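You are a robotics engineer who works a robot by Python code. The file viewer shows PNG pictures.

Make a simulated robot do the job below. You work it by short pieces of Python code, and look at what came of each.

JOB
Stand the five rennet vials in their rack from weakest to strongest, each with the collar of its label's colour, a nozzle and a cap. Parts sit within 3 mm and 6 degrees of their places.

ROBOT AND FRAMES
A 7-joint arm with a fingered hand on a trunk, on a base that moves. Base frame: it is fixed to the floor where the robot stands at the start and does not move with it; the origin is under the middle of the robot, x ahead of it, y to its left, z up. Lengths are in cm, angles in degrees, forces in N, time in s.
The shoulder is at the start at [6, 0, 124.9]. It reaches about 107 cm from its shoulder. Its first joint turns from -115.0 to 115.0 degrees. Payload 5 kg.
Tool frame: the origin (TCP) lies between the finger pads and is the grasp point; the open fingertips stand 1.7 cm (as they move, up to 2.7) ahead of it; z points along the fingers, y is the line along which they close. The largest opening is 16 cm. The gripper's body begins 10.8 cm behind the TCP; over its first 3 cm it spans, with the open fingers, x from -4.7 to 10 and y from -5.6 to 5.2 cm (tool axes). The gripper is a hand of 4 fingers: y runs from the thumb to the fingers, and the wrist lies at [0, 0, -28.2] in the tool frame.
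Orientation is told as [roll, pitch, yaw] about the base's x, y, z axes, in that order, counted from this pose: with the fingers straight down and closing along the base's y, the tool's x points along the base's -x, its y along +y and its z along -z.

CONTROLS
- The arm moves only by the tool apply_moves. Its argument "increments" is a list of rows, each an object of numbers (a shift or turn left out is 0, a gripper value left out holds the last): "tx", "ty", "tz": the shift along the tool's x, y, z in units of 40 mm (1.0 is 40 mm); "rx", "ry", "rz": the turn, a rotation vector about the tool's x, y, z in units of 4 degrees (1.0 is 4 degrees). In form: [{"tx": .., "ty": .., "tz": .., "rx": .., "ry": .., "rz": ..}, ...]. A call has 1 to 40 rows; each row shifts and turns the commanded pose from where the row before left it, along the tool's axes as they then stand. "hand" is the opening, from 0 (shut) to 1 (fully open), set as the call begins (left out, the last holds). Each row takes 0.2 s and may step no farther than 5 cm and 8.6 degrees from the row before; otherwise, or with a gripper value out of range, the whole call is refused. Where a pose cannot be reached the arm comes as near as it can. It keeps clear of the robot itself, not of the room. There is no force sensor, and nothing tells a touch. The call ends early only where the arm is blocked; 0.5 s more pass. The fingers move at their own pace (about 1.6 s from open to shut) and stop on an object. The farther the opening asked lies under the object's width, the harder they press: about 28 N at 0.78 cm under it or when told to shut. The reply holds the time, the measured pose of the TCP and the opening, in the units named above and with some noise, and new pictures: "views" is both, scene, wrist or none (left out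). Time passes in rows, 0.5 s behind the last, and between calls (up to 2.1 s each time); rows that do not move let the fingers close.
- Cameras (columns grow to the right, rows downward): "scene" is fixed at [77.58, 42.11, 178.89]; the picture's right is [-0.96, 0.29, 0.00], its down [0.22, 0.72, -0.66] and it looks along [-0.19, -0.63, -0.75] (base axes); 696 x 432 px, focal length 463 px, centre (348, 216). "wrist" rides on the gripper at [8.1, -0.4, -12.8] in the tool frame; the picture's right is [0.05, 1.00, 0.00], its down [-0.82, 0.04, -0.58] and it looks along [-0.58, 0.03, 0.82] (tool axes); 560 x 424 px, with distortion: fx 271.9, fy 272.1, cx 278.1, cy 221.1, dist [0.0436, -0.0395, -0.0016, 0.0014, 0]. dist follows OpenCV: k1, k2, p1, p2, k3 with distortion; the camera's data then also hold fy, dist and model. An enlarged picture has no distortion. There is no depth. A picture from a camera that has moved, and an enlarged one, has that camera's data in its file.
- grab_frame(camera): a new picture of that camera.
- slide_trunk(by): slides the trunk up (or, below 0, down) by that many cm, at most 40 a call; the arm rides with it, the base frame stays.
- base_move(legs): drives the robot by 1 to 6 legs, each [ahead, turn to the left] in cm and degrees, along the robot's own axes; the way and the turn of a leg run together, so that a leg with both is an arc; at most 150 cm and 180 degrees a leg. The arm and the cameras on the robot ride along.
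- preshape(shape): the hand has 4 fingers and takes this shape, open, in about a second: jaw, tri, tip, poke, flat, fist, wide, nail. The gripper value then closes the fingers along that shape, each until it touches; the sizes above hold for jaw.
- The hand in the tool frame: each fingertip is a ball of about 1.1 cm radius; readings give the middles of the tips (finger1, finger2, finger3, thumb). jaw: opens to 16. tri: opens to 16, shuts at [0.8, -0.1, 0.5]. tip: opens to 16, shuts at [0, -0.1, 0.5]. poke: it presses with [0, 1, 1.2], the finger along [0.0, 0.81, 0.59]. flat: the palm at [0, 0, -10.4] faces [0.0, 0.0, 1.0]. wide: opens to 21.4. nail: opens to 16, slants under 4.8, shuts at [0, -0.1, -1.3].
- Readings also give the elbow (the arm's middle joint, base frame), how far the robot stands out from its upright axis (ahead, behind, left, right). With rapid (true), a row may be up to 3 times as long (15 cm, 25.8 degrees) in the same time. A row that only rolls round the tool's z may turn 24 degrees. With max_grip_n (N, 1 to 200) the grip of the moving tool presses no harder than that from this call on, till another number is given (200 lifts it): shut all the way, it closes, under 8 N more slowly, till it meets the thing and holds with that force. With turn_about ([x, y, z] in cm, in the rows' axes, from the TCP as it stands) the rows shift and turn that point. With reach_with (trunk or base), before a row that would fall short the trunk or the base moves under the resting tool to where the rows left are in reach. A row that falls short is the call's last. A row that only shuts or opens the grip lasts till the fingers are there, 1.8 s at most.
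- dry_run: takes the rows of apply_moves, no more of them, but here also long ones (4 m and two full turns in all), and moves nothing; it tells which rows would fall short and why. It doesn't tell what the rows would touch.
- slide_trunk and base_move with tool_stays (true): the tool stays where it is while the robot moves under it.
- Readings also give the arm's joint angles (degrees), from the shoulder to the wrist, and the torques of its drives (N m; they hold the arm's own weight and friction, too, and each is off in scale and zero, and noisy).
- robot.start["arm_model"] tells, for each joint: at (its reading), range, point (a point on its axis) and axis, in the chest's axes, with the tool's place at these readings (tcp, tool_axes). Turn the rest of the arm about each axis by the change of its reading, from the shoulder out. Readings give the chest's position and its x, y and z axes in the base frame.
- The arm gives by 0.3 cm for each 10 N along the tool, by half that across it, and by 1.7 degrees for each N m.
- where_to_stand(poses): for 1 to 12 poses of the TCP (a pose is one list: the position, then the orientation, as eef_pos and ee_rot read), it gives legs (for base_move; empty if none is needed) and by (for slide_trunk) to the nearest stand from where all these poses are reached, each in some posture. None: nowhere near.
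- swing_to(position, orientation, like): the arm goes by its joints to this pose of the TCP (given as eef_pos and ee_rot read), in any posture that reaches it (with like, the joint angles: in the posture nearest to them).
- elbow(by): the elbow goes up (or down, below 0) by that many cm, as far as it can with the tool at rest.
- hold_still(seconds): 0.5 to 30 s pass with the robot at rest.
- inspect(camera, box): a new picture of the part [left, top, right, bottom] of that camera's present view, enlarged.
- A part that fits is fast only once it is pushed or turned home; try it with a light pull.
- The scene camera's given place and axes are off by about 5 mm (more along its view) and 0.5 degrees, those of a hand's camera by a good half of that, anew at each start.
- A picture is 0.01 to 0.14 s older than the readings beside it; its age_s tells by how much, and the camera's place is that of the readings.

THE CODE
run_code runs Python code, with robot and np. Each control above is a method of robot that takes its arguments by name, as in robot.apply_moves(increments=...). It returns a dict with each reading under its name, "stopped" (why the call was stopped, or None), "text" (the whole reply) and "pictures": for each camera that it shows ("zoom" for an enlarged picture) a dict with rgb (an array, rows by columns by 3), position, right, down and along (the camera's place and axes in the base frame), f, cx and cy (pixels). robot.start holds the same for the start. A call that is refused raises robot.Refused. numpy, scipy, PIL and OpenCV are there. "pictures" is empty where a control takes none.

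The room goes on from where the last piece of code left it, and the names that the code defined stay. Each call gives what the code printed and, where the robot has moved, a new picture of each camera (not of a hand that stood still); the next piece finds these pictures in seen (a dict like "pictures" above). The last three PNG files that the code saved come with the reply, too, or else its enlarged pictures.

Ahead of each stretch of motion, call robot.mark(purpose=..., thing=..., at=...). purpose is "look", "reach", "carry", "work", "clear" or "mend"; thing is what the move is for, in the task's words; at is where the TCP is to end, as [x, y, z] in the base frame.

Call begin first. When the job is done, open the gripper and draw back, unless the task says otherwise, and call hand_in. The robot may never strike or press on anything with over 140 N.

Request:
begin()

```text
The code runs in /workdir/runs/start0.
time_s: 0.0
eef_pos: [-4.9, -59.82, 111.0]
ee_rot: [0.1, 0.0, 0.0]
width: 15.99
shape: jaw
fingertips: [[2.95, 9.02, 0.68], [0.05, 8.91, 0.6], [-3.01, 9.01, 0.77], [-0.08, -9.22, 0.41]]
joint angles: [85.1, 35.0, -21.6, 86.1, -6.3, 72.5, 140.0]
joint torques: [0.73, -31.59, -3.11, -13.4, 0.2, 0.17, -0.02]
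elbow: [6.77, -25.3, 154.34]
trunk travel left (down, up): [-85.8, 13.2]
robot x, y, heading: [-0.13, -0.02, -0.3]
stands out: [30.2, 30.2, 34.5, 70.6]
chest position: [-0.09, -0.08, 124.96]
chest axes: [[1.0, 0.0, 0.0], [0.0, 1.0, 0.0001], [0.0, -0.0001, 1.0]]
at 0 s; pictures: scene, wrist
```

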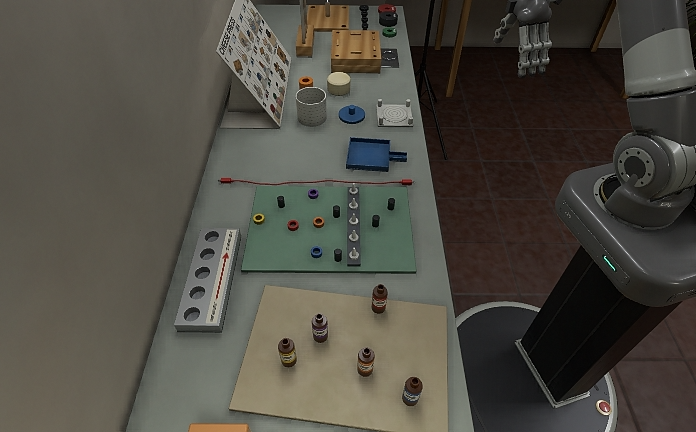

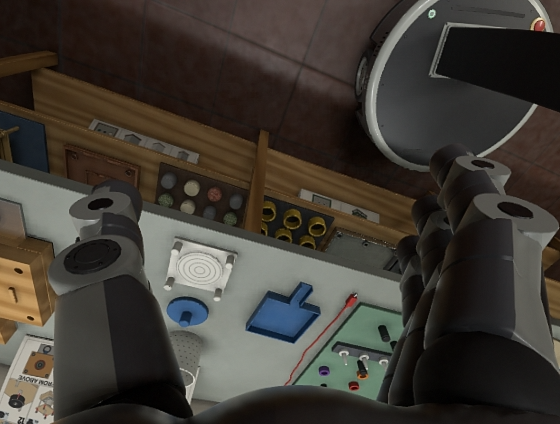

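```python
from PIL import Image
import json
print(robot.start.keys())
print({k:v for k,v in robot.start.items() if k not in('pictures','text')})
for k,v in robot.start['pictures'].items():
    print(k,{a:b for a,b in v.items() if a!='rgb'})
def save(p,n): Image.fromarray(np.asarray(p['rgb']).astype('uint8')).save(n)
Z={}
for n,b in dict(rack=[150,220,290,340],vials=[260,270,440,420],parts=[235,170,425,280]).items():
    r=robot.inspect(camera='scene',box=b)
    Z[n]=r['pictures']['zoom']; save(Z[n],n+'.png')
    print(n,Z[n]['rgb'].shape,{a:b for a,b in Z[n].items() if a!='rgb'})
```

```text
dict_keys(['stopped', 'text', 'time_s', 'eef_pos', 'ee_rot', 'width', 'shape', 'fingertips', 'joint angles', 'joint torques', 'elbow', 'trunk travel left (down, up)', 'robot x, y, heading', 'stands out', 'chest position', 'chest axes', 'pictures', 'arm_model'])
{'stopped': None, 'time_s': 0.0, 'eef_pos': [-4.9, -59.82, 111.0], 'ee_rot': [0.1, 0.0, 0.0], 'width': 15.99, 'shape': 'jaw', 'fingertips': [[2.95, 9.02, 0.68], [0.05, 8.91, 0.6], [-3.01, 9.01, 0.77], [-0.08, -9.22, 0.41]], 'joint angles': [85.1, 35.0, -21.6, 86.1, -6.3, 72.5, 140.0], 'joint torques': [0.73, -31.59, -3.11, -13.4, 0.2, 0.17, -0.02], 'elbow': [6.77, -25.3, 154.34], 'trunk travel left (down, up)': [-85.8, 13.2], 'robot x, y, heading': [-0.13, -0.02, -0.3], 'stands out': [30.2, 30.2, 34.5, 70.6], 'chest position': [-0.09, -0.08, 124.96], 'chest axes': [[1.0, 0.0, 0.0], [0.0, 1.0, 0.0001], [0.0, -0.0001, 1.0]], 'arm_model': {'at': [85.14, 34.96, -21.64, 86.06, -6.29, 72.51, 140.0], 'range': [[-112.0, 112.0], [-18.0, 155.0], [-147.0, 147.0], [2.0, 147.0], [-164.0, 164.0], [-164.0, 164.0], [-172.0, 172.0]], 'point': [[6.0, 0.02, -9.99], [6.0, 0.02, 0.01], [6.57, -6.61, 9.52], [6.68, -25.19, 29.61], [3.2, -37.64, 27.02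], [-4.79, -59.76, 14.32], [-4.8, -59.77, 7.32]], 'axis': [[0.0, -0.0001, -1.0], [0.9964, 0.0847, 0.0], [0.0485, -0.5708, 0.8197], [0.9518, -0.2224, -0.2113], [-0.2989, -0.8277, -0.475], [0.6632, -0.5566, -0.5004], [-0.0008, -0.0005, -1.0]], 'slides': [False, False, False, False, False, False, False], 'tcp': [-4.81, -59.78, -13.85], 'tool_axes': [[-1.0, -0.0004, 0.0008], [-0.0004, 1.0, -0.0005], [-0.0008, -0.0005, -1.0]]}}
scene {'position': array([ 77.58,  42.11, 178.89]), 'right': array([-0.9557,  0.2944,  0.    ]), 'down': array([ 0.2211,  0.7178, -0.6602]), 'along': array([-0.1944, -0.631 , -0.7511]), 'f': 462.7, 'cx': 348.0, 'cy': 216.0, 'age_s': 0.074}
wrist {'position': array([-12.95, -60.28, 123.7 ]), 'right': array([-5.010e-02,  9.987e-01,  4.000e-04]), 'down': array([0.8157, 0.0407, 0.577 ]), 'along': array([ 0.5762,  0.0292, -0.8167]), 'f': 271.9, 'cx': 278.1, 'cy': 221.1, 'fy': 272.1, 'dist': array([ 0.0436, -0.0395, -0.0016,  0.0014,  0.    ]), 'model': 'radial', 'age_s': 0.018}
rack (432, 696, 3) {'position': array([ 77.58,  42.11, 178.89]), 'right': array([-0.9557,  0.2944,  0.    ]), 'down': array([ 0.2211,  0.7178, -0.6602]), 'along': array([-0.1944, -0.631 , -0.7511]), 'f': 1665.8, 'cx': 808.8, 'cy': -14.4, 'age_s': 0.074}
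vials (432, 696, 3) {'position': array([ 77.58,  42.11, 178.89]), 'right': array([-0.9557,  0.2944,  0.    ]), 'down': array([ 0.2211,  0.7178, -0.6602]), 'along': array([-0.1944, -0.631 , -0.7511]), 'f': 1332.7, 'cx': 342.2, 'cy': -155.5, 'age_s': 0.074}
parts (432, 696, 3) {'position': array([ 77.58,  42.11, 178.89]), 'right': array([-0.9557,  0.2944,  0.    ]), 'down': array([ 0.2211,  0.7178, -0.6602]), 'along': array([-0.1944, -0.631 , -0.7511]), 'f': 1695.1, 'cx': 413.9, 'cy': 183.0, 'age_s': 0.074}
at 0 s; pictures: rack.png, vials.png, parts.png
```

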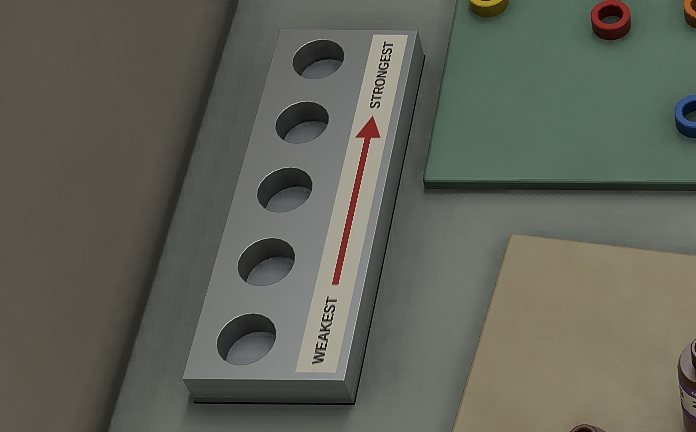

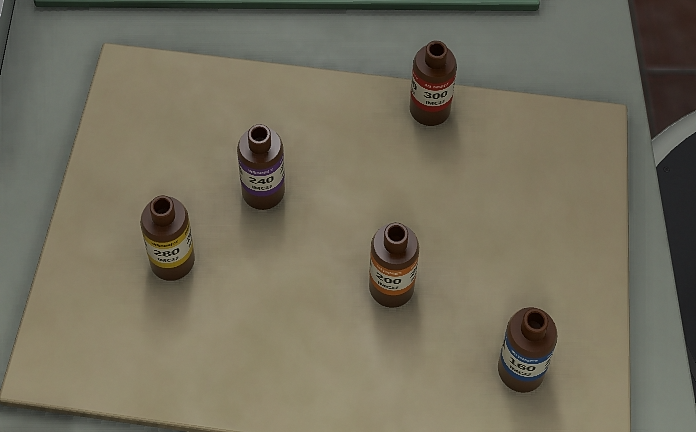

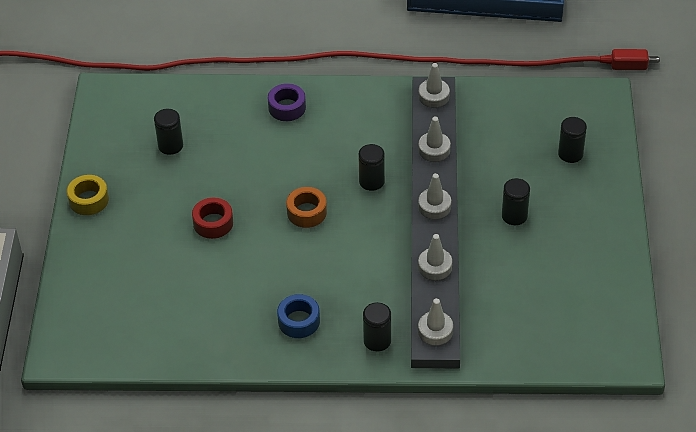

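```python
def zoom(cam,c,w=116,name=None):
    W,H=(696,432) if cam=='scene' else (560,424)
    h=w*H/W
    b=[c[0]-w/2,c[1]-h/2,c[0]+w/2,c[1]+h/2]
    r=robot.inspect(camera=cam,box=b)
    p=r['pictures']['zoom']
    if name: save(p,name+'.png')
    return p
Z['v1']=zoom('scene',(305,340),name='v1')
Z['v2']=zoom('scene',(390,378),name='v2')
Z['v3']=zoom('scene',(375,295),name='v3')
for k in ['v1','v2','v3']: print({a:b for a,b in Z[k].items() if a in('f','cx','cy')})
```

```text
{'f': 2776.4, 'cx': 606.0, 'cy': -528.0}
{'f': 2776.4, 'cx': 96.0, 'cy': -756.0}
{'f': 2776.4, 'cx': 186.0, 'cy': -258.0}
at 0 s; pictures: v1.png, v2.png, v3.png
```

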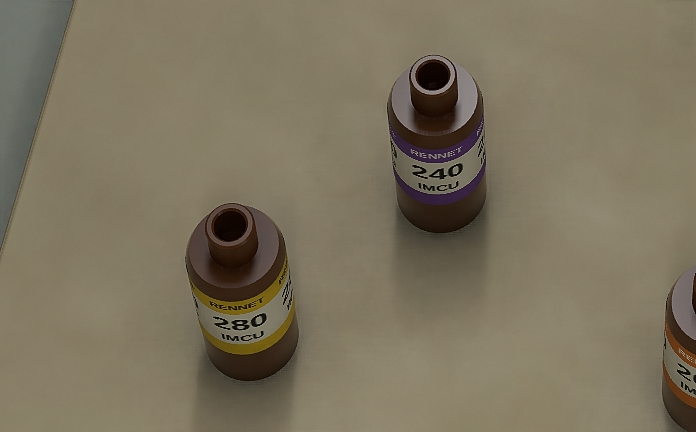

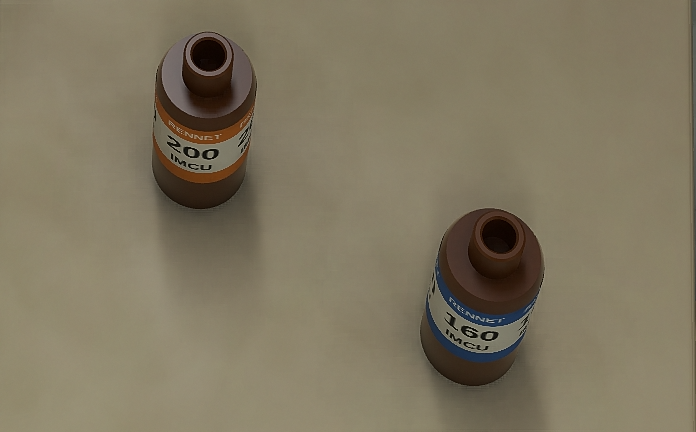

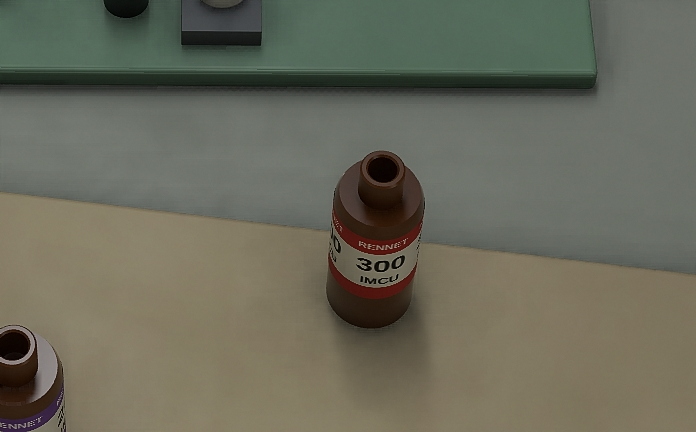

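```python
Z['p1']=zoom('scene',(350,240),name='p1')
Z['p2']=zoom('scene',(350,205),name='p2')
Z['p3']=zoom('scene',(285,215),name='p3')
for k in ['p1','p2','p3']: print({a:b for a,b in Z[k].items() if a in('f','cx','cy')})
```

```text
{'f': 2776.4, 'cx': 336.0, 'cy': 72.0}
{'f': 2776.4, 'cx': 336.0, 'cy': 282.0}
{'f': 2776.4, 'cx': 726.0, 'cy': 222.0}
at 0 s; pictures: p1.png, p2.png, p3.png
```

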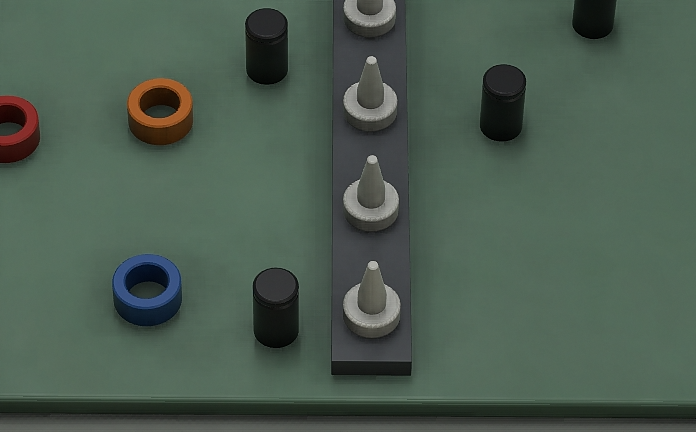

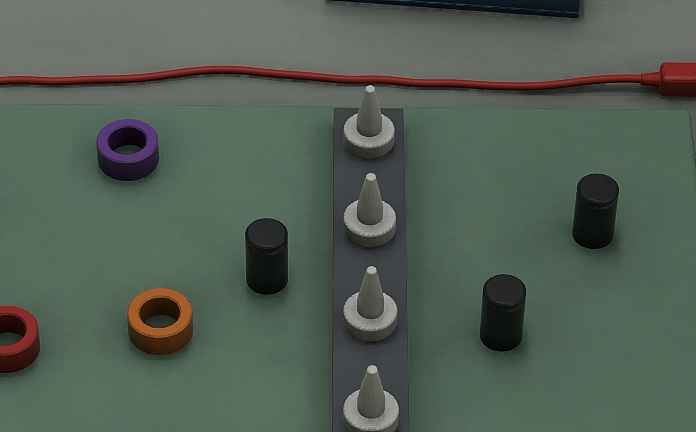

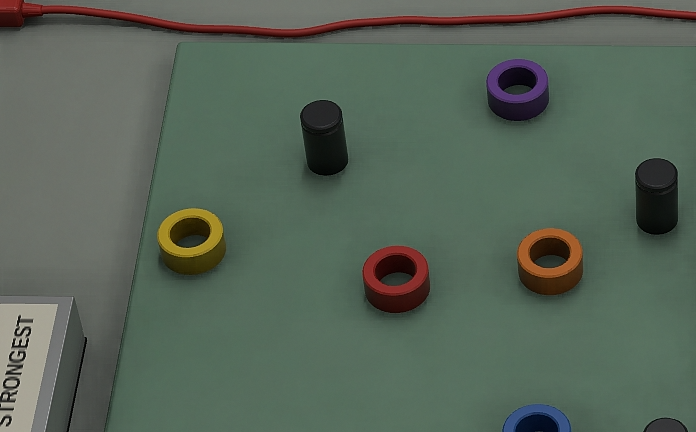

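```python
Z['w1']=zoom('wrist',(350,350),w=120,name='w1')
Z['w2']=zoom('wrist',(240,290),w=190,name='w2')
Z['s4']=zoom('scene',(375,135),w=130,name='s4')
for k in ['w1','w2','s4']: print(Z[k]['rgb'].shape,{a:b for a,b in Z[k].items() if a!='rgb'})
```

```text
(420, 560, 3) {'position': array([-12.95, -60.28, 123.7 ]), 'right': array([-5.010e-02,  9.987e-01,  4.000e-04]), 'down': array([0.8157, 0.0407, 0.577 ]), 'along': array([ 0.5762,  0.0292, -0.8167]), 'f': 1269.6, 'cx': -51.9, 'cy': -386.5, 'age_s': 0.018}
(420, 560, 3) {'position': array([-12.95, -60.28, 123.7 ]), 'right': array([-5.010e-02,  9.987e-01,  4.000e-04]), 'down': array([0.8157, 0.0407, 0.577 ]), 'along': array([ 0.5762,  0.0292, -0.8167]), 'f': 799.6, 'cx': 391.0, 'cy': 8.6, 'age_s': 0.018}
(432, 696, 3) {'position': array([ 77.58,  42.11, 178.89]), 'right': array([-0.9557,  0.2944,  0.    ]), 'down': array([ 0.2211,  0.7178, -0.6602]), 'along': array([-0.1944, -0.631 , -0.7511]), 'f': 2477.4, 'cx': 203.4, 'cy': 649.7, 'age_s': 0.074}
at 0 s; pictures: w1.png, w2.png, s4.png
```

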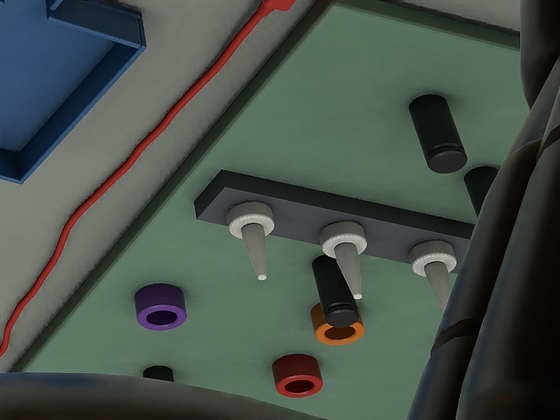

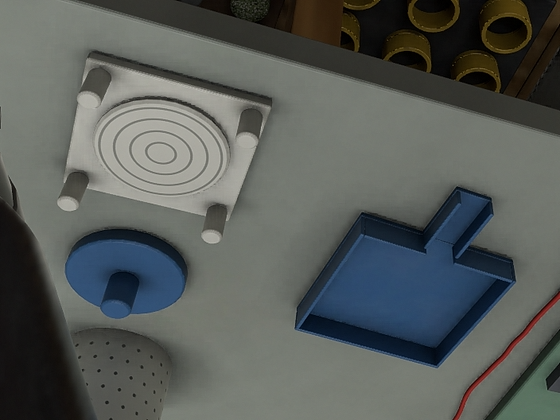

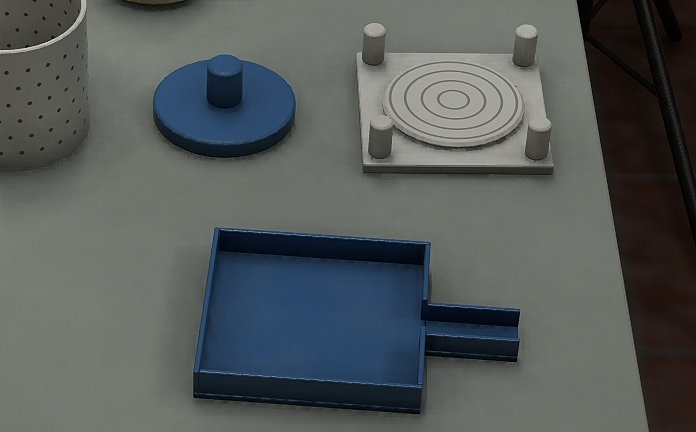

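```python
import cv2
from scipy.spatial.transform import Rotation as Rot
def ray(p,uv):
    x=(uv[0]-p['cx'])/p['f']; y=(uv[1]-p['cy'])/p.get('fy',p['f'])
    if 'dist' in p and p['dist'] is not None:
        K=np.array([[p['f'],0,p['cx']],[0,p['fy'],p['cy']],[0,0,1]])
        x,y=cv2.undistortPoints(np.array([[uv]],float),K,np.array(p['dist'],float))[0,0]
    d=np.array(p['along'])+x*np.array(p['right'])+y*np.array(p['down'])
    return np.array(p['position'],float),d/np.linalg.norm(d)
def onz(p,uv,z):
    o,d=ray(p,uv); return o+d*(z-o[2])/d[2]
def proj(p,X):
    v=np.array(X,float)-p['position']
    x=v@p['right']/(v@p['along']); y=v@p['down']/(v@p['along'])
    if 'dist' in p and p['dist'] is not None:
        k1,k2,p1,p2,k3=p['dist']; r2=x*x+y*y; s=1+k1*r2+k2*r2*r2+k3*r2**3
        x,y=x*s+2*p1*x*y+p2*(r2+2*x*x), y*s+p1*(r2+2*y*y)+2*p2*x*y
    return np.array([p['cx']+p['f']*x,p['cy']+p.get('fy',p['f'])*y])
def tri(*obs):
    A=np.zeros((3,3));b=np.zeros(3);R=[]
    for p,uv in obs:
        o,d=ray(p,uv);M=np.eye(3)-np.outer(d,d);A+=M;b+=M@o;R.append((o,M))
    X=np.linalg.solve(A,b)
    return X.round(2),[round(float(np.linalg.norm(M@(X-o))),2) for o,M in R]
print('noz5 tip',tri((Z['p2'],(370.5,89)),(Z['w1'],(262,277))))
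print('noz4 tip',tri((Z['p2'],(371,177)),(Z['w1'],(358,296.5))))
print('purple top',tri((Z['p2'],(127.5,139)),(Z['w1'],(162,317))))
print('red top',tri((Z['p3'],(396,266)),(Z['w1'],(299,383))))
print('cap far',tri((Z['p2'],(598,187)),(Z['w1'],(447,161))))
print('cap mid',tri((Z['p2'],(266,233)),(Z['w1'],(342,316))))
print('disk centre',tri((Z['s4'],(453,99)),(Z['w2'],(162,153))))
print('knob',tri((Z['s4'],(225,64)),(Z['w2'],(116,309))))
print('mat corner',tri((Z['p2'],(689,111)),(Z['w1'],(333,2))))
print('holder corner',tri((Z['p2'],(403,108)),(Z['w1'],(218,188))),tri((Z['p2'],(334,108)),(Z['w1'],(197,219))))
```

```text
noz5 tip (array([ 49.93, -41.67,  91.24]), [0.33, 0.33])
noz4 tip (array([ 51.54, -36.47,  91.27]), [0.34, 0.34])
purple top (array([ 60.51, -44.72,  88.19]), [0.36, 0.36])
red top (array([ 68.19, -35.33,  88.19]), [0.45, 0.45])
cap far (array([ 41.7 , -34.24,  89.83]), [0.38, 0.38])
cap mid (array([ 56.46, -35.82,  89.88]), [0.39, 0.39])
disk centre (array([ 25.72, -73.53,  86.67]), [0.32, 0.32])
knob (array([ 39.16, -77.74,  89.21]), [0.28, 0.28])
mat corner (array([ 34.57, -40.45,  86.49]), [0.37, 0.37])
holder corner (array([ 47.81, -43.55,  87.75]), [0.2, 0.2]) (array([ 50.84, -44.24,  87.82]), [0.34, 0.34])
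at 0 s; pictures: none, as the robot has not moved
```

```python
np.set_printoptions(precision=2,suppress=True,linewidth=160)
def dist_to(p,X): return (np.array(X)-p['position'])@p['along']
def size(p,X,px): return px*dist_to(p,X)/p['f']
def height_on_axis(p,uv,xy):
    o,d=ray(p,uv); t=((np.array(xy[:2])-o[:2])@d[:2])/(d[:2]@d[:2]); X=o+t*d
    return X[2],np.linalg.norm(X[:2]-xy[:2])
# collars
col={'blue':('p1',(147,279),69),'orange':('p1',(160.5,101),65),'red':('p3',(396,266),66),'yellow':('p3',(190.5,230),66),'purple':('p3',(517.5,78),62)}
for k,(n,uv,w) in col.items():
    X=onz(Z[n],uv,88.15); print(k,X,size(Z[n],X,w))
caps=[('p1',(275.5,283),44),('p1',(266,23),42),('p1',(504,79),42),('p2',(598,187),41),('p3',(321,114),41)]
for n,uv,w in caps:
    X=onz(Z[n],uv,89.85); print('cap',X,size(Z[n],X,w))
noz=[('p1',(373,265)),('p1',(372.5,159)),('p1',(372,60)),('p2',(371,177)),('p2',(370.5,89))]
for n,uv in noz:
    X=onz(Z[n],uv,91.25); print('noz',X)
X=onz(Z['p1'],(373,265),91.25); print('flange d',size(Z['p1'],X,57),'cone base',size(Z['p1'],X,29),'tip',size(Z['p1'],X,10),height_on_axis(Z['p1'],(372,305),X))
# vials: bottom centre, top centre
vi={'yellow':('v1',(254,346),(230,224),92),'purple':('v1',(441,201),(433,74),88),'orange':('v2',(199,173),(208,53),92),'blue':('v2',(468,346),(499,236),97),'red':('v3',(369,294),(382.5,167),85)}
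for k,(n,b,t,w) in vi.items():
    B=onz(Z[n],b,86.3); print(k,B,size(Z[n],B,w),height_on_axis(Z[n],t,B))
for uv in [(246,339),(266,262),(285,190),(302,122),(318,59)]:
    for z in (88.5,):
        X=onz(Z['rack'],uv,z); print('hole',X,size(Z['rack'],X,59))
for uv in [(183,379),(346,381),(416,30),(279,30)]: print(onz(Z['rack'],uv,88.5))
for uv in [(194,402),(355,404)]: print(onz(Z['rack'],uv,85.7))
S=robot.start['pictures']['scene']
for uv in [(471,430),(425,140),(411,15),(127,430),(222,120)]: print('table',onz(S,uv,85.7))
```

```text
blue [ 64.78 -25.64  88.15] 2.8180190097130993
orange [ 61.82 -34.76  88.15] 2.802898990957747
red [ 68.37 -35.89  88.15] 2.832686925543654
yellow [ 76.44 -40.52  88.15] 2.864886860831944
purple [ 60.61 -45.27  88.15] 2.8269638535048545
cap [ 60.16 -22.66  89.85] 1.7612396466693834
cap [ 56.6  -36.29  89.85] 1.8217535411752357
cap [ 47.81 -30.21  89.85] 1.7895291017211419
cap [ 41.87 -34.62  89.85] 1.8050860227381083
cap [ 69.77 -44.04  89.85] 1.812769018816436
noz [ 56.49 -21.36  91.25]
noz [ 54.87 -26.55  91.25]
noz [ 53.25 -31.71  91.25]
noz [ 51.65 -36.88  91.25]
noz [ 50.03 -42.05  91.25]
flange d 2.257794470362176 cone base 1.1487024498333878 tip 0.39610429304599576 (np.float64(88.59682649295699), np.float64(0.013700116557050578))
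yellow [77.23 -0.6  86.3 ] 3.1997964947351214 (np.float64(95.52700068579557), np.float64(0.10526832433583339))
purple [69.61 -3.96 86.3 ] 3.1748409724855438 (np.float64(95.47946242832883), np.float64(0.14112310757400276))
orange [62.73  5.92 86.3 ] 3.1567517962609357 (np.float64(95.63258090259836), np.float64(0.025833314074782177))
blue [56.13 14.09 86.3 ] 3.193170974459023 (np.float64(95.54990327226317), np.float64(0.012126550708657327))
red [55.18 -7.09 86.3 ] 3.2129021953848715 (np.float64(95.1113472451885), np.float64(0.04172976023175311))
hole [ 95.37 -16.53  88.5 ] 3.5927864620412437
hole [ 93.72 -21.73  88.5 ] 3.7201884528261187
hole [ 92.05 -26.92  88.5 ] 3.84777188284426
hole [ 90.43 -32.19  88.5 ] 3.976570960305656
hole [ 88.81 -37.38  88.5 ] 4.103840395136421
[ 99.19 -14.9   88.5 ]
[ 89.89 -11.9   88.5 ]
[ 81.91 -38.    88.5 ]
[ 91.16 -40.85  88.5 ]
[ 99.31 -14.88  85.7 ]
[ 89.93 -11.85  85.7 ]
table [47.04 22.64 85.7 ]
table [ 21.06 -59.38  85.7 ]
table [  -6.83 -139.08   85.7 ]
table [109.72   3.33  85.7 ]
table [ 80.61 -88.41  85.7 ]
at 0 s; pictures: none, as the robot has not moved
```

```python
Z['h1']=zoom('scene',(530,45),w=145,name='h1')
Z['b1']=zoom('scene',(520,360),w=232,name='b1')
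Z['po']=zoom('scene',(255,65),w=200,name='po')
```

```text
at 0 s; pictures: h1.png, b1.png, po.png
```

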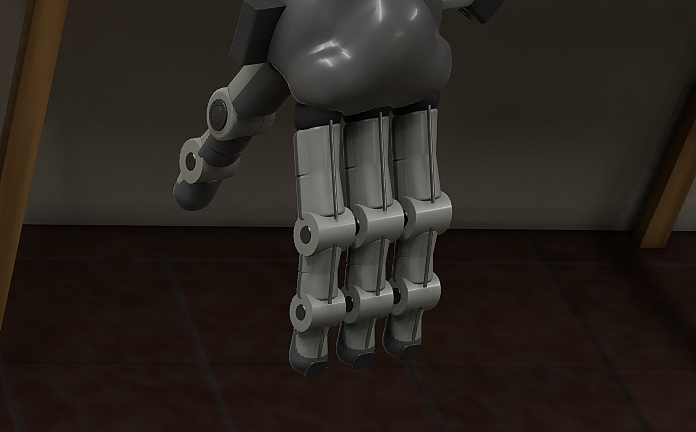

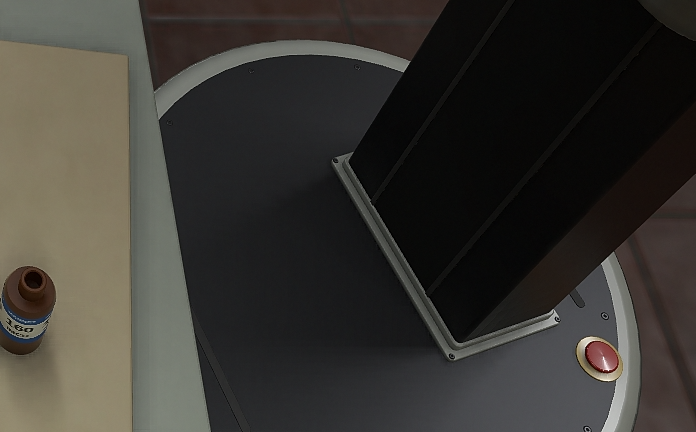

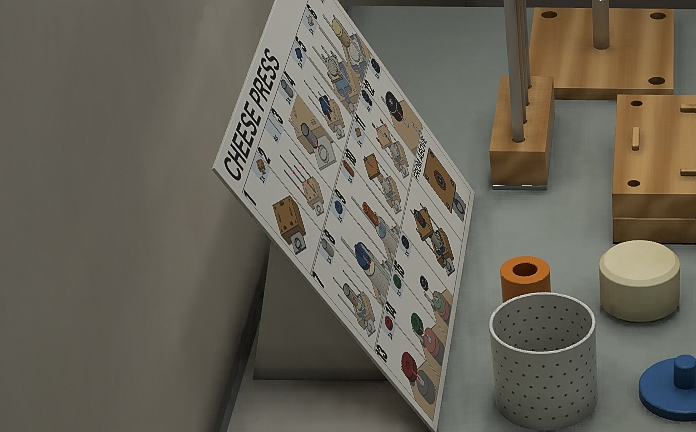

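```python
from scipy.optimize import least_squares
AM=robot.start['arm_model']
AX=np.array(AM['axis']);AX/=np.linalg.norm(AX,axis=1)[:,None];PT=np.array(AM['point']);Q0=np.array(AM['at']);RNG=np.array(AM['range'])
def fk(q,chest=np.array([0,0,124.96]),head=0,full=False):
    R=np.eye(3);t=np.zeros(3);pts=[]
    for i in range(7):
        pts.append(R@PT[i]+t)
        Ri=Rot.from_rotvec(AX[i]*np.radians(q[i]-Q0[i])).as_matrix()
        t=t+R@(PT[i]-Ri@PT[i]);R=R@Ri
    H=Rot.from_euler('z',head,degrees=True).as_matrix()
    p=H@(R@np.array(AM['tcp'])+t)+chest; Rt=H@R@np.array(AM['tool_axes']).T
    if full: return p,Rt,[H@x+chest for x in pts]
    return p,Rt
R0=np.diag([-1.,1,-1])
def Rof(rpy): return Rot.from_euler('xyz',rpy,degrees=True).as_matrix()@R0
def rpyof(R): return Rot.from_matrix(R@R0.T).as_euler('xyz',degrees=True)
def ik(p,R,q0,chest=np.array([0,0,124.96]),head=0):
    def f(q):
        pp,RR=fk(q,chest,head)
        return np.r_[pp-p,Rot.from_matrix(RR@R.T).as_rotvec()*30,(q-q0)*0.001]
    s=least_squares(f,np.clip(q0,RNG[:,0]+1,RNG[:,1]-1),bounds=(RNG[:,0],RNG[:,1]))
    return s.x,np.linalg.norm(s.fun[:6])
print(fk(Q0))
for yaw,pitch in [(-17,-35),(163,35),(73,0),(-107,0)]:
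    for P in ([95.4,-16.5,96],[76.4,-40.5,87.7],[56,14,95],[42,-34,89]):
        for qs in ([10,50,0,70,0,70,0],[10,50,0,70,0,70,120],[10,50,0,70,0,70,-120]):
            q,e=ik(np.array(P),Rof([0,pitch,yaw]),np.array(qs,float))
            if e<0.1: break
        print(yaw,pitch,P,q.round(0),round(e,2),Rof([0,pitch,yaw])[:,2])
Z['w3']=zoom('wrist',(110,230),w=180,name='w3')
Z['w4']=zoom('wrist',(460,210),w=190,name='w4')
Z['w5']=zoom('wrist',(370,160),w=300,name='w5')
```

```text
(array([ -4.81, -59.78, 111.11]), array([[-1., -0., -0.],
       [-0.,  1., -0.],
       [ 0., -0., -1.]]))
-17 -35 [95.4, -16.5, 96] [ 12.  72.   8.  45. -30.  34. -78.] 0.0 [ 0.55 -0.17 -0.82]
-17 -35 [76.4, -40.5, 87.7] [ 48.  68.  25.  74. -47.  12. -79.] 0.0 [ 0.55 -0.17 -0.82]
-17 -35 [56, 14, 95] [  -4.   37.   27.  130. -123.   46.   42.] 0.0 [ 0.55 -0.17 -0.82]
-17 -35 [42, -34, 89] [ 41.  43. -15. 134. -36. -45. -61.] 0.0 [ 0.55 -0.17 -0.82]
163 35 [95.4, -16.5, 96] [ -0.  74. -25.  45.  20.  35.  77.] 0.0 [ 0.55 -0.17 -0.82]
163 35 [76.4, -40.5, 87.7] [35. 65.  3. 74. 40. 12. 29.] 0.0 [ 0.55 -0.17 -0.82]
163 35 [56, 14, 95] [-37.  34.  -9. 130.  72. -25.  75.] 0.0 [ 0.55 -0.17 -0.82]
163 35 [42, -34, 89] [  8.  60. -48. 134. 109.  73. -68.] 0.0 [ 0.55 -0.17 -0.82]
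73 0 [95.4, -16.5, 96] [  24.   83.   60.   34.  -90.   78. -172.] 10.86 [ 0.  0. -1.]
73 0 [76.4, -40.5, 87.7] [  51.   81.   54.   58.  -90.   67. -172.] 8.64 [ 0.  0. -1.]
73 0 [56, 14, 95] [-60.  57. -59. 109.  44.  64. 150.] 0.0 [ 0.  0. -1.]
73 0 [42, -34, 89] [  4.  56. -49. 112.  50.  51.  91.] 0.0 [ 0.  0. -1.]
-107 0 [95.4, -16.5, 96] [ 10.  85.  -6.  12. -18.  85. -19.] 9.16 [ 0.  0. -1.]
-107 0 [76.4, -40.5, 87.7] [ 29.  91. -10.  12. -16.  89. -40.] 2.44 [ 0.  0. -1.]
-107 0 [56, 14, 95] [-18.  37.  -3. 109.  -7.  40.  20.] 0.0 [ 0.  0. -1.]
-107 0 [42, -34, 89] [ 44.  42.   1. 112.  -9.  30. -33.] 0.0 [ 0.  0. -1.]
at 0 s; pictures: w3.png, w4.png, w5.png
```

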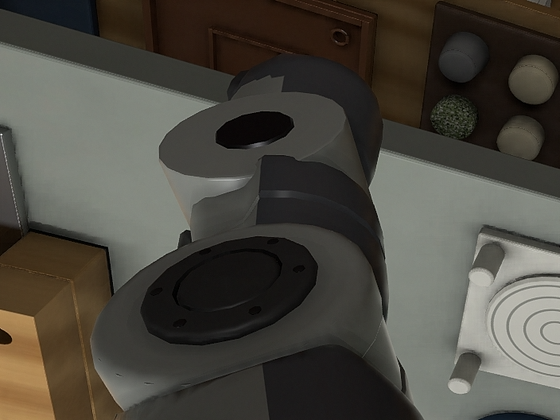

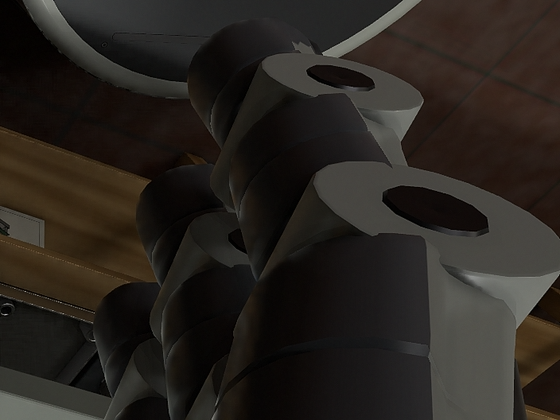

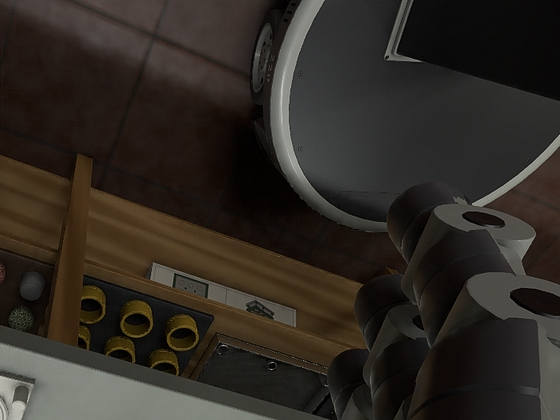

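```python
nv=np.array([0.9537,-0.3007,0]); bv=np.array([0.3007,0.9537,0])
for uv in [(0,157),(200,220),(360,282)]:
    for z in (0,10,20):
        X=onz(Z['w5'],uv,z); print(uv,z,X,(X@nv).round(1))
for uv in [(0,331),(325,412)]:
    X=onz(Z['w5'],uv,83); print('edge',X,(X@nv).round(1))
for uv in [(85,155)]:
    for z in (20,40,60): X=onz(Z['w5'],uv,z); print('div',X,(X@nv).round(1))
for uv in [(272,90),(300,195),(385,231)]:
    X=onz(Z['w5'],uv,28); print('base',X,np.hypot(*X[:2]))
robot.mark(purpose='reach',thing='rennet vial parts: take the fingertip pinch',at=[-4.9,-59.8,111.0])
r=robot.preshape(shape='tip'); print(r['text'])
```

```text
(0, 157) 0 [ 26.26 -85.04   0.  ] 50.6
(0, 157) 10 [ 23.09 -83.04  10.  ] 47.0
(0, 157) 20 [ 19.92 -81.04  20.  ] 43.4
(200, 220) 0 [ 40.16 -33.83   0.  ] 48.5
(200, 220) 10 [ 35.87 -35.96  10.  ] 45.0
(200, 220) 20 [ 31.57 -38.1   20.  ] 41.6
(360, 282) 0 [56.63 14.49  0.  ] 49.7
(360, 282) 10 [51.01  8.45 10.  ] 46.1
(360, 282) 20 [45.38  2.4  20.  ] 42.6
edge [ 17.33 -69.73  83.  ] 37.5
edge [ 26.89 -33.91  83.  ] 35.8
div [ 18.65 -63.7   20.  ] 36.9
div [ 12.55 -63.04  40.  ] 30.9
div [  6.46 -62.38  60.  ] 24.9
base [  3.28 -30.95  28.  ] 31.12145882720532
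base [ 21.91 -20.93  28.  ] 30.30268940600605
base [28.65 -1.38 28.  ] 28.678764769273297
time_s: 0.9
eef_pos: [-4.89, -59.82, 111.01]
ee_rot: [0.1, 0.0, 0.0]
width: 15.99
shape: tip
fingertips: [[3.0, 12.41, -1.5], [0.05, 8.91, 0.6], [-3.02, 12.41, -1.43], [0.04, -9.3, 0.33]]
joint angles: [85.1, 35.0, -21.6, 86.1, -6.3, 72.5, 140.0]
joint torques: [1.06, -31.68, -3.81, -12.62, 0.24, 0.19, 0.07]
elbow: [6.77, -25.3, 154.34]
trunk travel left (down, up): [-85.8, 13.2]
robot x, y, heading: [-0.13, -0.02, -0.3]
stands out: [30.2, 30.2, 34.5, 70.7]
chest position: [-0.09, -0.08, 124.96]
chest axes: [[1.0, 0.0, 0.0], [0.0, 1.0, 0.0002], [0.0, -0.0002, 1.0]]
at 1 s; pictures: scene, wrist
```

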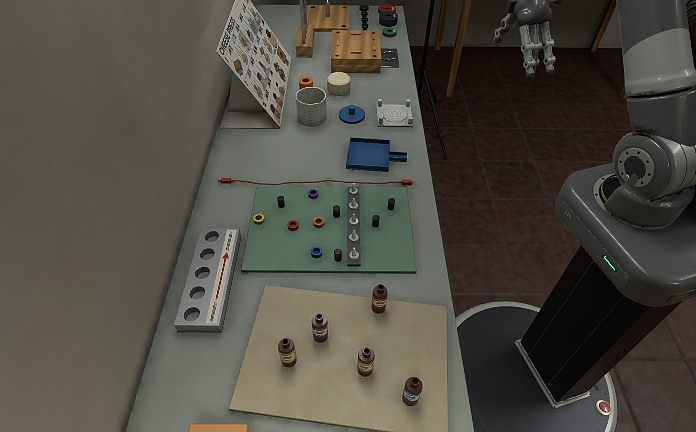

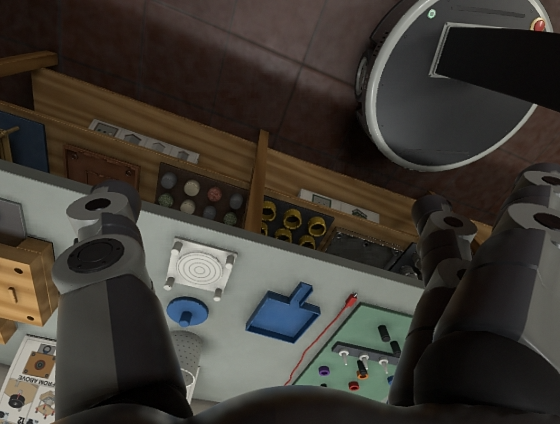

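```python
from scipy.spatial.transform import Slerp
from scipy.interpolate import CubicSpline, PchipInterpolator
ST={}
LOG=[]
def upd(r):
    ST['r']=r; ST['p']=np.array(r['eef_pos'],float); ST['R']=Rof(r['ee_rot']); ST['q']=np.array(r['joint angles'])
    LOG.append({k:v for k,v in r.items() if k not in('pictures','text')})
    return r
def brief(r=None):
    r=r or ST['r']
    print('t',r['time_s'],'pos',r['eef_pos'],'rot',r['ee_rot'],'w',r['width'],'stop',r['stopped'],'\n  tips',r['fingertips'][1],r['fingertips'][3],'q',r['joint angles'],'chest',r['chest position'])
def Rdl(d,l,roll=0): return Rof([0,l,d+180])@Rot.from_euler('x',roll,degrees=True).as_matrix()
def rows_from(Ps,Rs,p0=None,R0_=None):
    p=ST['p'] if p0 is None else p0; R=ST['R'] if R0_ is None else R0_; rows=[]
    for P,Q in zip(Ps,Rs):
        t=R.T@(P-p)/4; rv=np.degrees(Rot.from_matrix(R.T@Q).as_rotvec())/4
        rows.append(dict(tx=float(t[0]),ty=float(t[1]),tz=float(t[2]),rx=float(rv[0]),ry=float(rv[1]),rz=float(rv[2])))
        p,R=P,Q
    return rows
def chaikin(P,rad=4.0):
    # polyline with rounded corners, densely sampled
    P=[np.array(x,float) for x in P]; out=[P[0]]
    for i in range(1,len(P)-1):
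        a,b,c=P[i-1],P[i],P[i+1]; la,lc=np.linalg.norm(a-b),np.linalg.norm(c-b)
        if la<1e-6 or lc<1e-6: continue
        ra=min(rad,la*0.5); rc=min(rad,lc*0.5)
        s=b+(a-b)/la*ra; e=b+(c-b)/lc*rc
        for t in np.linspace(0,1,12): out.append((1-t)**2*s+2*t*(1-t)*b+t*t*e)
    out.append(P[-1]); return np.array(out)
def plan(wps,R1=None,v=3.6,w=7.0,rad=4.0,acc=1.0,rspan=(0,1),p0=None,Ra=None,nmin=2):
    p0=ST['p'] if p0 is None else p0; Ra=ST['R'] if Ra is None else Ra
    R1=Ra if R1 is None else R1
    C=chaikin([p0]+list(wps),rad); s=np.r_[0,np.cumsum(np.linalg.norm(np.diff(C,axis=0),axis=1))]; L=max(s[-1],1e-6)
    ang=np.degrees(Rot.from_matrix(Ra.T@R1).magnitude())
    vv=min(v,w*L*(rspan[1]-rspan[0])/max(ang,1e-6)/1.0)
    a=acc*vv/v
    for n in range(nmin,200):
        k=np.arange(n); sp=np.minimum(vv,a*np.minimum(k+0.7,n-1-k+0.7))
        if sp.sum()>=L: break
    u=np.cumsum(sp)/sp.sum()
    Ps=np.stack([np.interp(u*L,s,C[:,i]) for i in range(3)],1)
    ur=np.clip((u-rspan[0])/(rspan[1]-rspan[0]),0,1)
    # blend in yaw / lean so that a held part stays upright
    ea,eb=rpyof(Ra),rpyof(R1); de=(eb-ea+180)%360-180
    Rs=[Rof(ea+de*x) for x in ur]
    return Ps,Rs
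def run(Ps,Rs,dry=False,**kw):
    rows=rows_from(Ps,Rs)
    if dry:
        print(len(rows),robot.dry_run(increments=rows[:40])['text']); return
    for i in range(0,len(rows),40):
        r=upd(robot.apply_moves(increments=rows[i:i+40],**kw))
        if r['stopped']: print('STOPPED',r['stopped']); break
    ST['goal']=(Ps[-1],Rs[-1])
    print('err',(ST['p']-Ps[-1]),np.degrees(Rot.from_matrix(ST['R']@Rs[-1].T).as_rotvec()))
    return r
robot.mark(purpose='reach',thing='blue rennet vial (160): stand closer to the bench',at=[0.1,-59.8,111.0])
r=upd(robot.base_move(legs=[[5,0]])); print(r['text'])
Ps,Rs=plan([[38,-52,112],[58,-24,110]],Rdl(-55,22),v=4.2,w=7.5,rad=18)
run(Ps,Rs,dry=True)
```

```text
time_s: 2.4
eef_pos: [0.26, -59.73, 111.09]
ee_rot: [0.1, 0.0, 0.0]
width: 15.99
shape: tip
fingertips: [[3.0, 12.41, -1.5], [0.05, 8.91, 0.6], [-3.02, 12.41, -1.43], [0.04, -9.3, 0.33]]
joint angles: [85.1, 35.0, -21.6, 86.1, -6.3, 72.5, 140.0]
joint torques: [0.85, -31.52, -3.44, -13.03, 0.08, 0.26, 0.03]
elbow: [11.85, -25.19, 154.42]
trunk travel left (down, up): [-85.8, 13.2]
robot x, y, heading: [5.28, 0.01, -0.3]
stands out: [30.2, 30.2, 34.5, 70.6]
chest position: [5.03, 0.01, 124.9]
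chest axes: [[1.0, -0.0001, -0.0003], [0.0001, 1.0, 0.0002], [0.0003, -0.0002, 1.0]]
21 every row is in reach
fingertips at the last pose, as now bent (base frame): [[49.1, -33.0, 112.3], [50.7, -29.4, 109.2], [45.9, -28.4, 110.1], [65.7, -18.8, 109.5]]
at 2 s; pictures: scene, wrist
```

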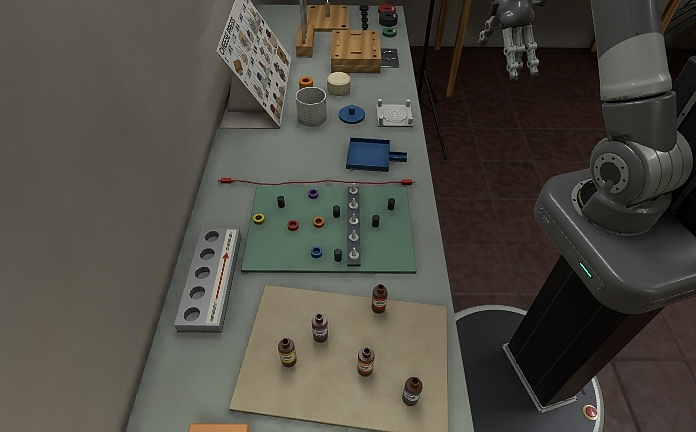

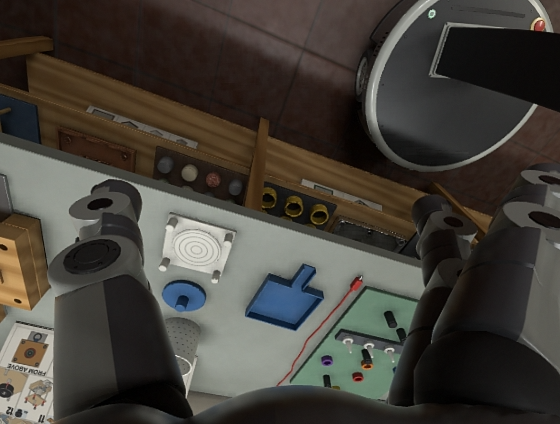

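```python
Z['w6']=zoom('wrist',(355,355),w=100,name='w6')
robot.mark(purpose='reach',thing='blue rennet vial (160)',at=[56.1,14.1,95.0])
Ps,Rs=plan([[40,-52,112],[60,-26,108]],Rdl(-52,24),v=4.2,w=7.5,rad=18)
r=run(Ps,Rs,hand=0.25); print(r['text'])
Z['h2']=zoom('scene',proj(S,ST['p']+[0,0,6]),w=174,name='h2')
```

```text
err [0.11 0.   0.  ] [-0.17  0.22 -0.02]
time_s: 7.3
eef_pos: [60.11, -26.0, 108.0]
ee_rot: [0.3, 24.0, 128.1]
width: 4.15
shape: tip
fingertips: [[2.96, 12.2, -1.23], [0.0, 3.09, 0.6], [-2.98, 12.16, -1.27], [0.0, -3.28, 0.4]]
joint angles: [24.8, 18.5, 3.3, 119.6, -40.0, 28.4, 140.8]
joint torques: [0.29, -23.57, 0.81, -12.15, -0.04, -0.2, 0.05]
elbow: [25.84, -6.79, 160.54]
joints allow a turn about the tool's z of: [130.0, -330.0]
trunk travel left (down, up): [-85.8, 13.2]
robot x, y, heading: [5.28, 0.01, -0.3]
stands out: [61.3, 30.2, 34.5, 36.9]
chest position: [5.0, 0.03, 124.9]
chest axes: [[1.0, -0.0001, 0.0], [0.0001, 1.0, 0.0], [0.0, 0.0, 1.0]]
at 7 s; pictures: scene, wrist, w6.png, h2.png
```

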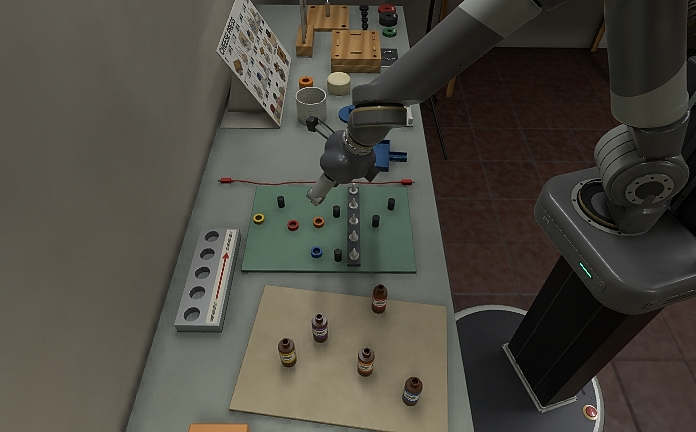

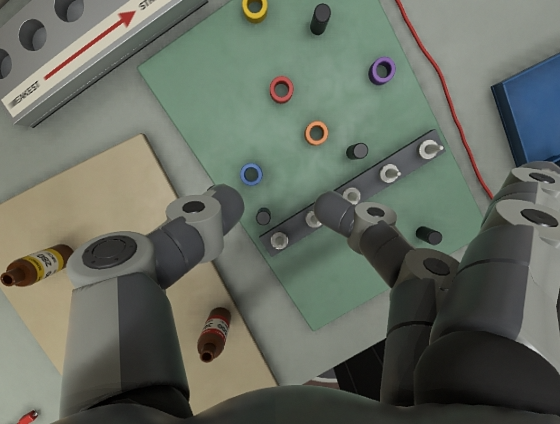

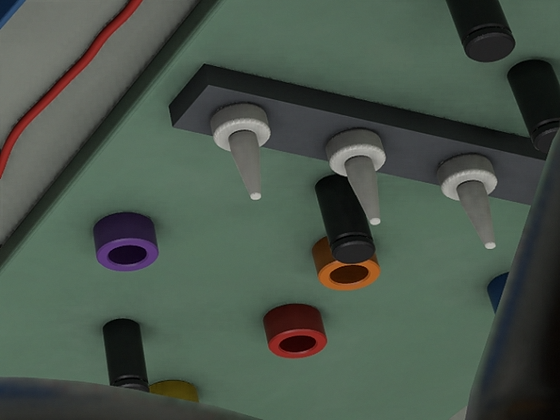

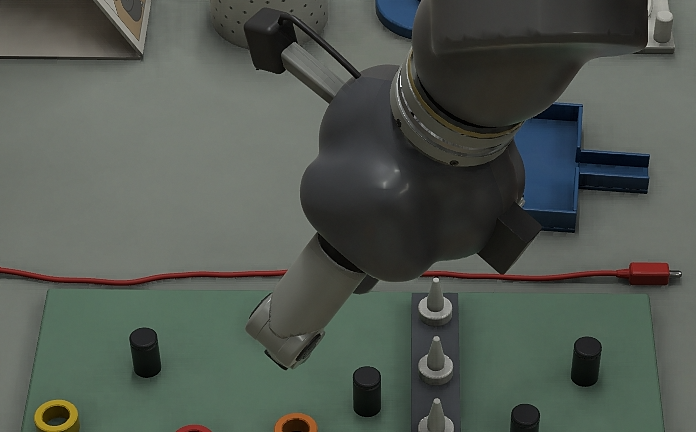

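```python
W1=seen['wrist']; ST1=dict(ST)
A={}
A['f']=zoom('wrist',(285,225),w=260,name='a_f')
A['c1']=zoom('wrist',(300,112),w=100,name='a_c1')
A['c2']=zoom('wrist',(275,208),w=125,name='a_c2')
for n,c,w in [('c3',(290,36),100),('c4',(400,155),125),('c5',(380,75),94),('rk',(60,60),125),('vr',(215,335),94),('vy',(48,265),94),('c6',(420,230),94)]:
    A[n]=zoom('wrist',c,w=w); 
def tool_cam(p,st):
    q=dict(p); R=st['R']; q['position']=R.T@(p['position']-st['p'])
    for k in('right','down','along'): q[k]=R.T@p[k]
    return q
T=tool_cam(W1,ST1); print({k:T[k] for k in('position','right','down','along')})
def onx(p,uv,x):
    o,d=ray(p,uv); return o+d*(x-o[0])/d[0]
for n,uv in dict(thDIP=(193,207),thPIP=(110,251),fDIP=(375,212),fPIP=(436,267),f1DIP=(543,178),f1PIP=(540,218)).items():
    print(n,onx(T,uv,1.3 if n[:2]!='f1' else 4.3))
print(proj(T,[0,3.09,0.6]),proj(T,[0,-3.28,0.4]))
```

```text
Traceback (most recent call last):
  File "code12", line 8, in <module>
    A[n]=zoom('wrist',c,w=w);
         ~~~~^^^^^^^^^^^^^^^
  File "code2", line 6, in zoom
    r=robot.inspect(camera=cam,box=b)
Refused: -1.857142857142854 is not a number from 0 to 424
at 7 s; pictures: a_f.png, a_c1.png, a_c2.png
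```

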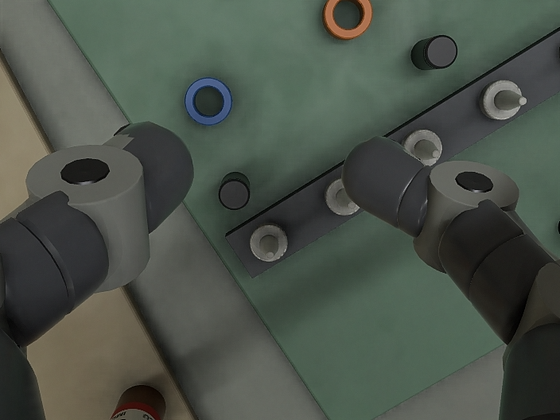

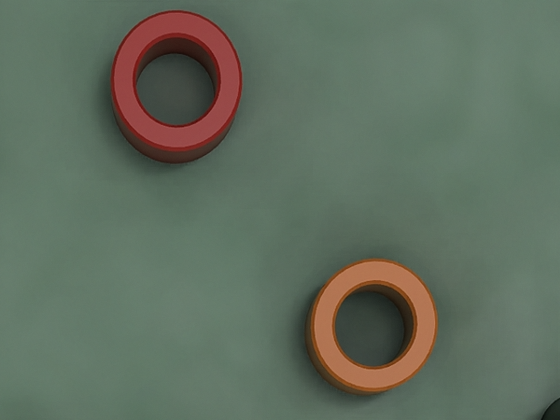

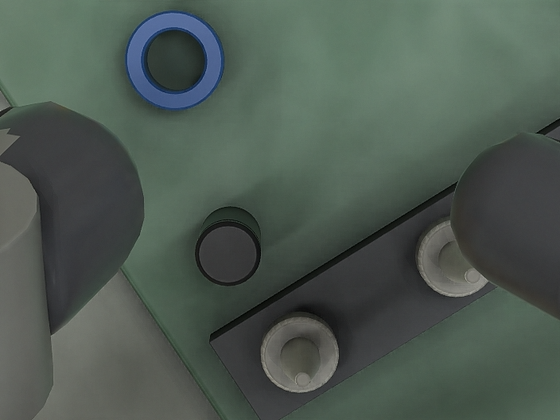

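```python
def zoom(cam,c,w=116,name=None):
    W,H=(696,432) if cam=='scene' else (560,424)
    h=w*H/W
    cx=min(max(c[0],w/2+.01),W-w/2-.01); cy=min(max(c[1],h/2+.01),H-h/2-.01)
    r=robot.inspect(camera=cam,box=[float(cx-w/2),float(cy-h/2),float(cx+w/2),float(cy+h/2)])
    p=dict(r['pictures']['zoom']); p['cam']=cam
    if 'p' in ST: p['tp']=ST['p'].copy(); p['tR']=ST['R'].copy()
    if name: save(p,name+'.png')
    return p
for n,c,w in [('c3',(290,36),100),('c5',(380,75),94),('vy',(48,265),94),('c6',(420,230),94),('c4',(400,155),125),('rk',(60,60),125),('vr',(215,335),94)]:
    A[n]=zoom('wrist',c,w=w,name='a_'+n)
for n in ('f','c1','c2'): A[n].update(cam='wrist',tp=ST['p'].copy(),tR=ST['R'].copy())
def tool_cam(p,st):
    q=dict(p); R=st['R']; q['position']=R.T@(p['position']-st['p'])
    for k in('right','down','along'): q[k]=R.T@p[k]
    return q
T=tool_cam(W1,ST1); print({k:T[k] for k in('position','right','down','along')})
def onx(p,uv,x):
    o,d=ray(p,uv); return o+d*(x-o[0])/d[0]
for n,uv in dict(thDIP=(193,207),thPIP=(110,251),fDIP=(375,212),fPIP=(436,267),f1DIP=(543,178),f1PIP=(540,218)).items():
    print(n,onx(T,uv,1.3 if n[:2]!='f1' else 4.3))
print(proj(T,[0,3.09,0.6]),proj(T,[0,-3.28,0.4]))
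Tf=tool_cam(A['f'],ST1);print(proj(Tf,[0,3.09,0.6]),proj(Tf,[0,-3.28,0.4]),size(Tf,[0,3.09,0.6],1))
```

```text
{'position': array([  8.03,  -0.29, -12.76]), 'right': array([0.05, 1.  , 0.  ]), 'down': array([-0.81,  0.04, -0.58]), 'along': array([-0.58,  0.03,  0.82])}
thDIP [ 1.3  -3.76 -2.45]
thPIP [ 1.3  -5.86 -5.51]
fDIP [ 1.3   4.54 -2.2 ]
fPIP [ 1.3   5.71 -5.68]
f1DIP [ 4.3   8.88 -4.32]
f1PIP [ 4.3   6.74 -6.86]
[329.87 202.98] [217.65 199.76]
[376.7  162.47] [136.38 155.57] 0.02679268316503285
at 7 s; pictures: a_c4.png, a_rk.png, a_vr.png
```

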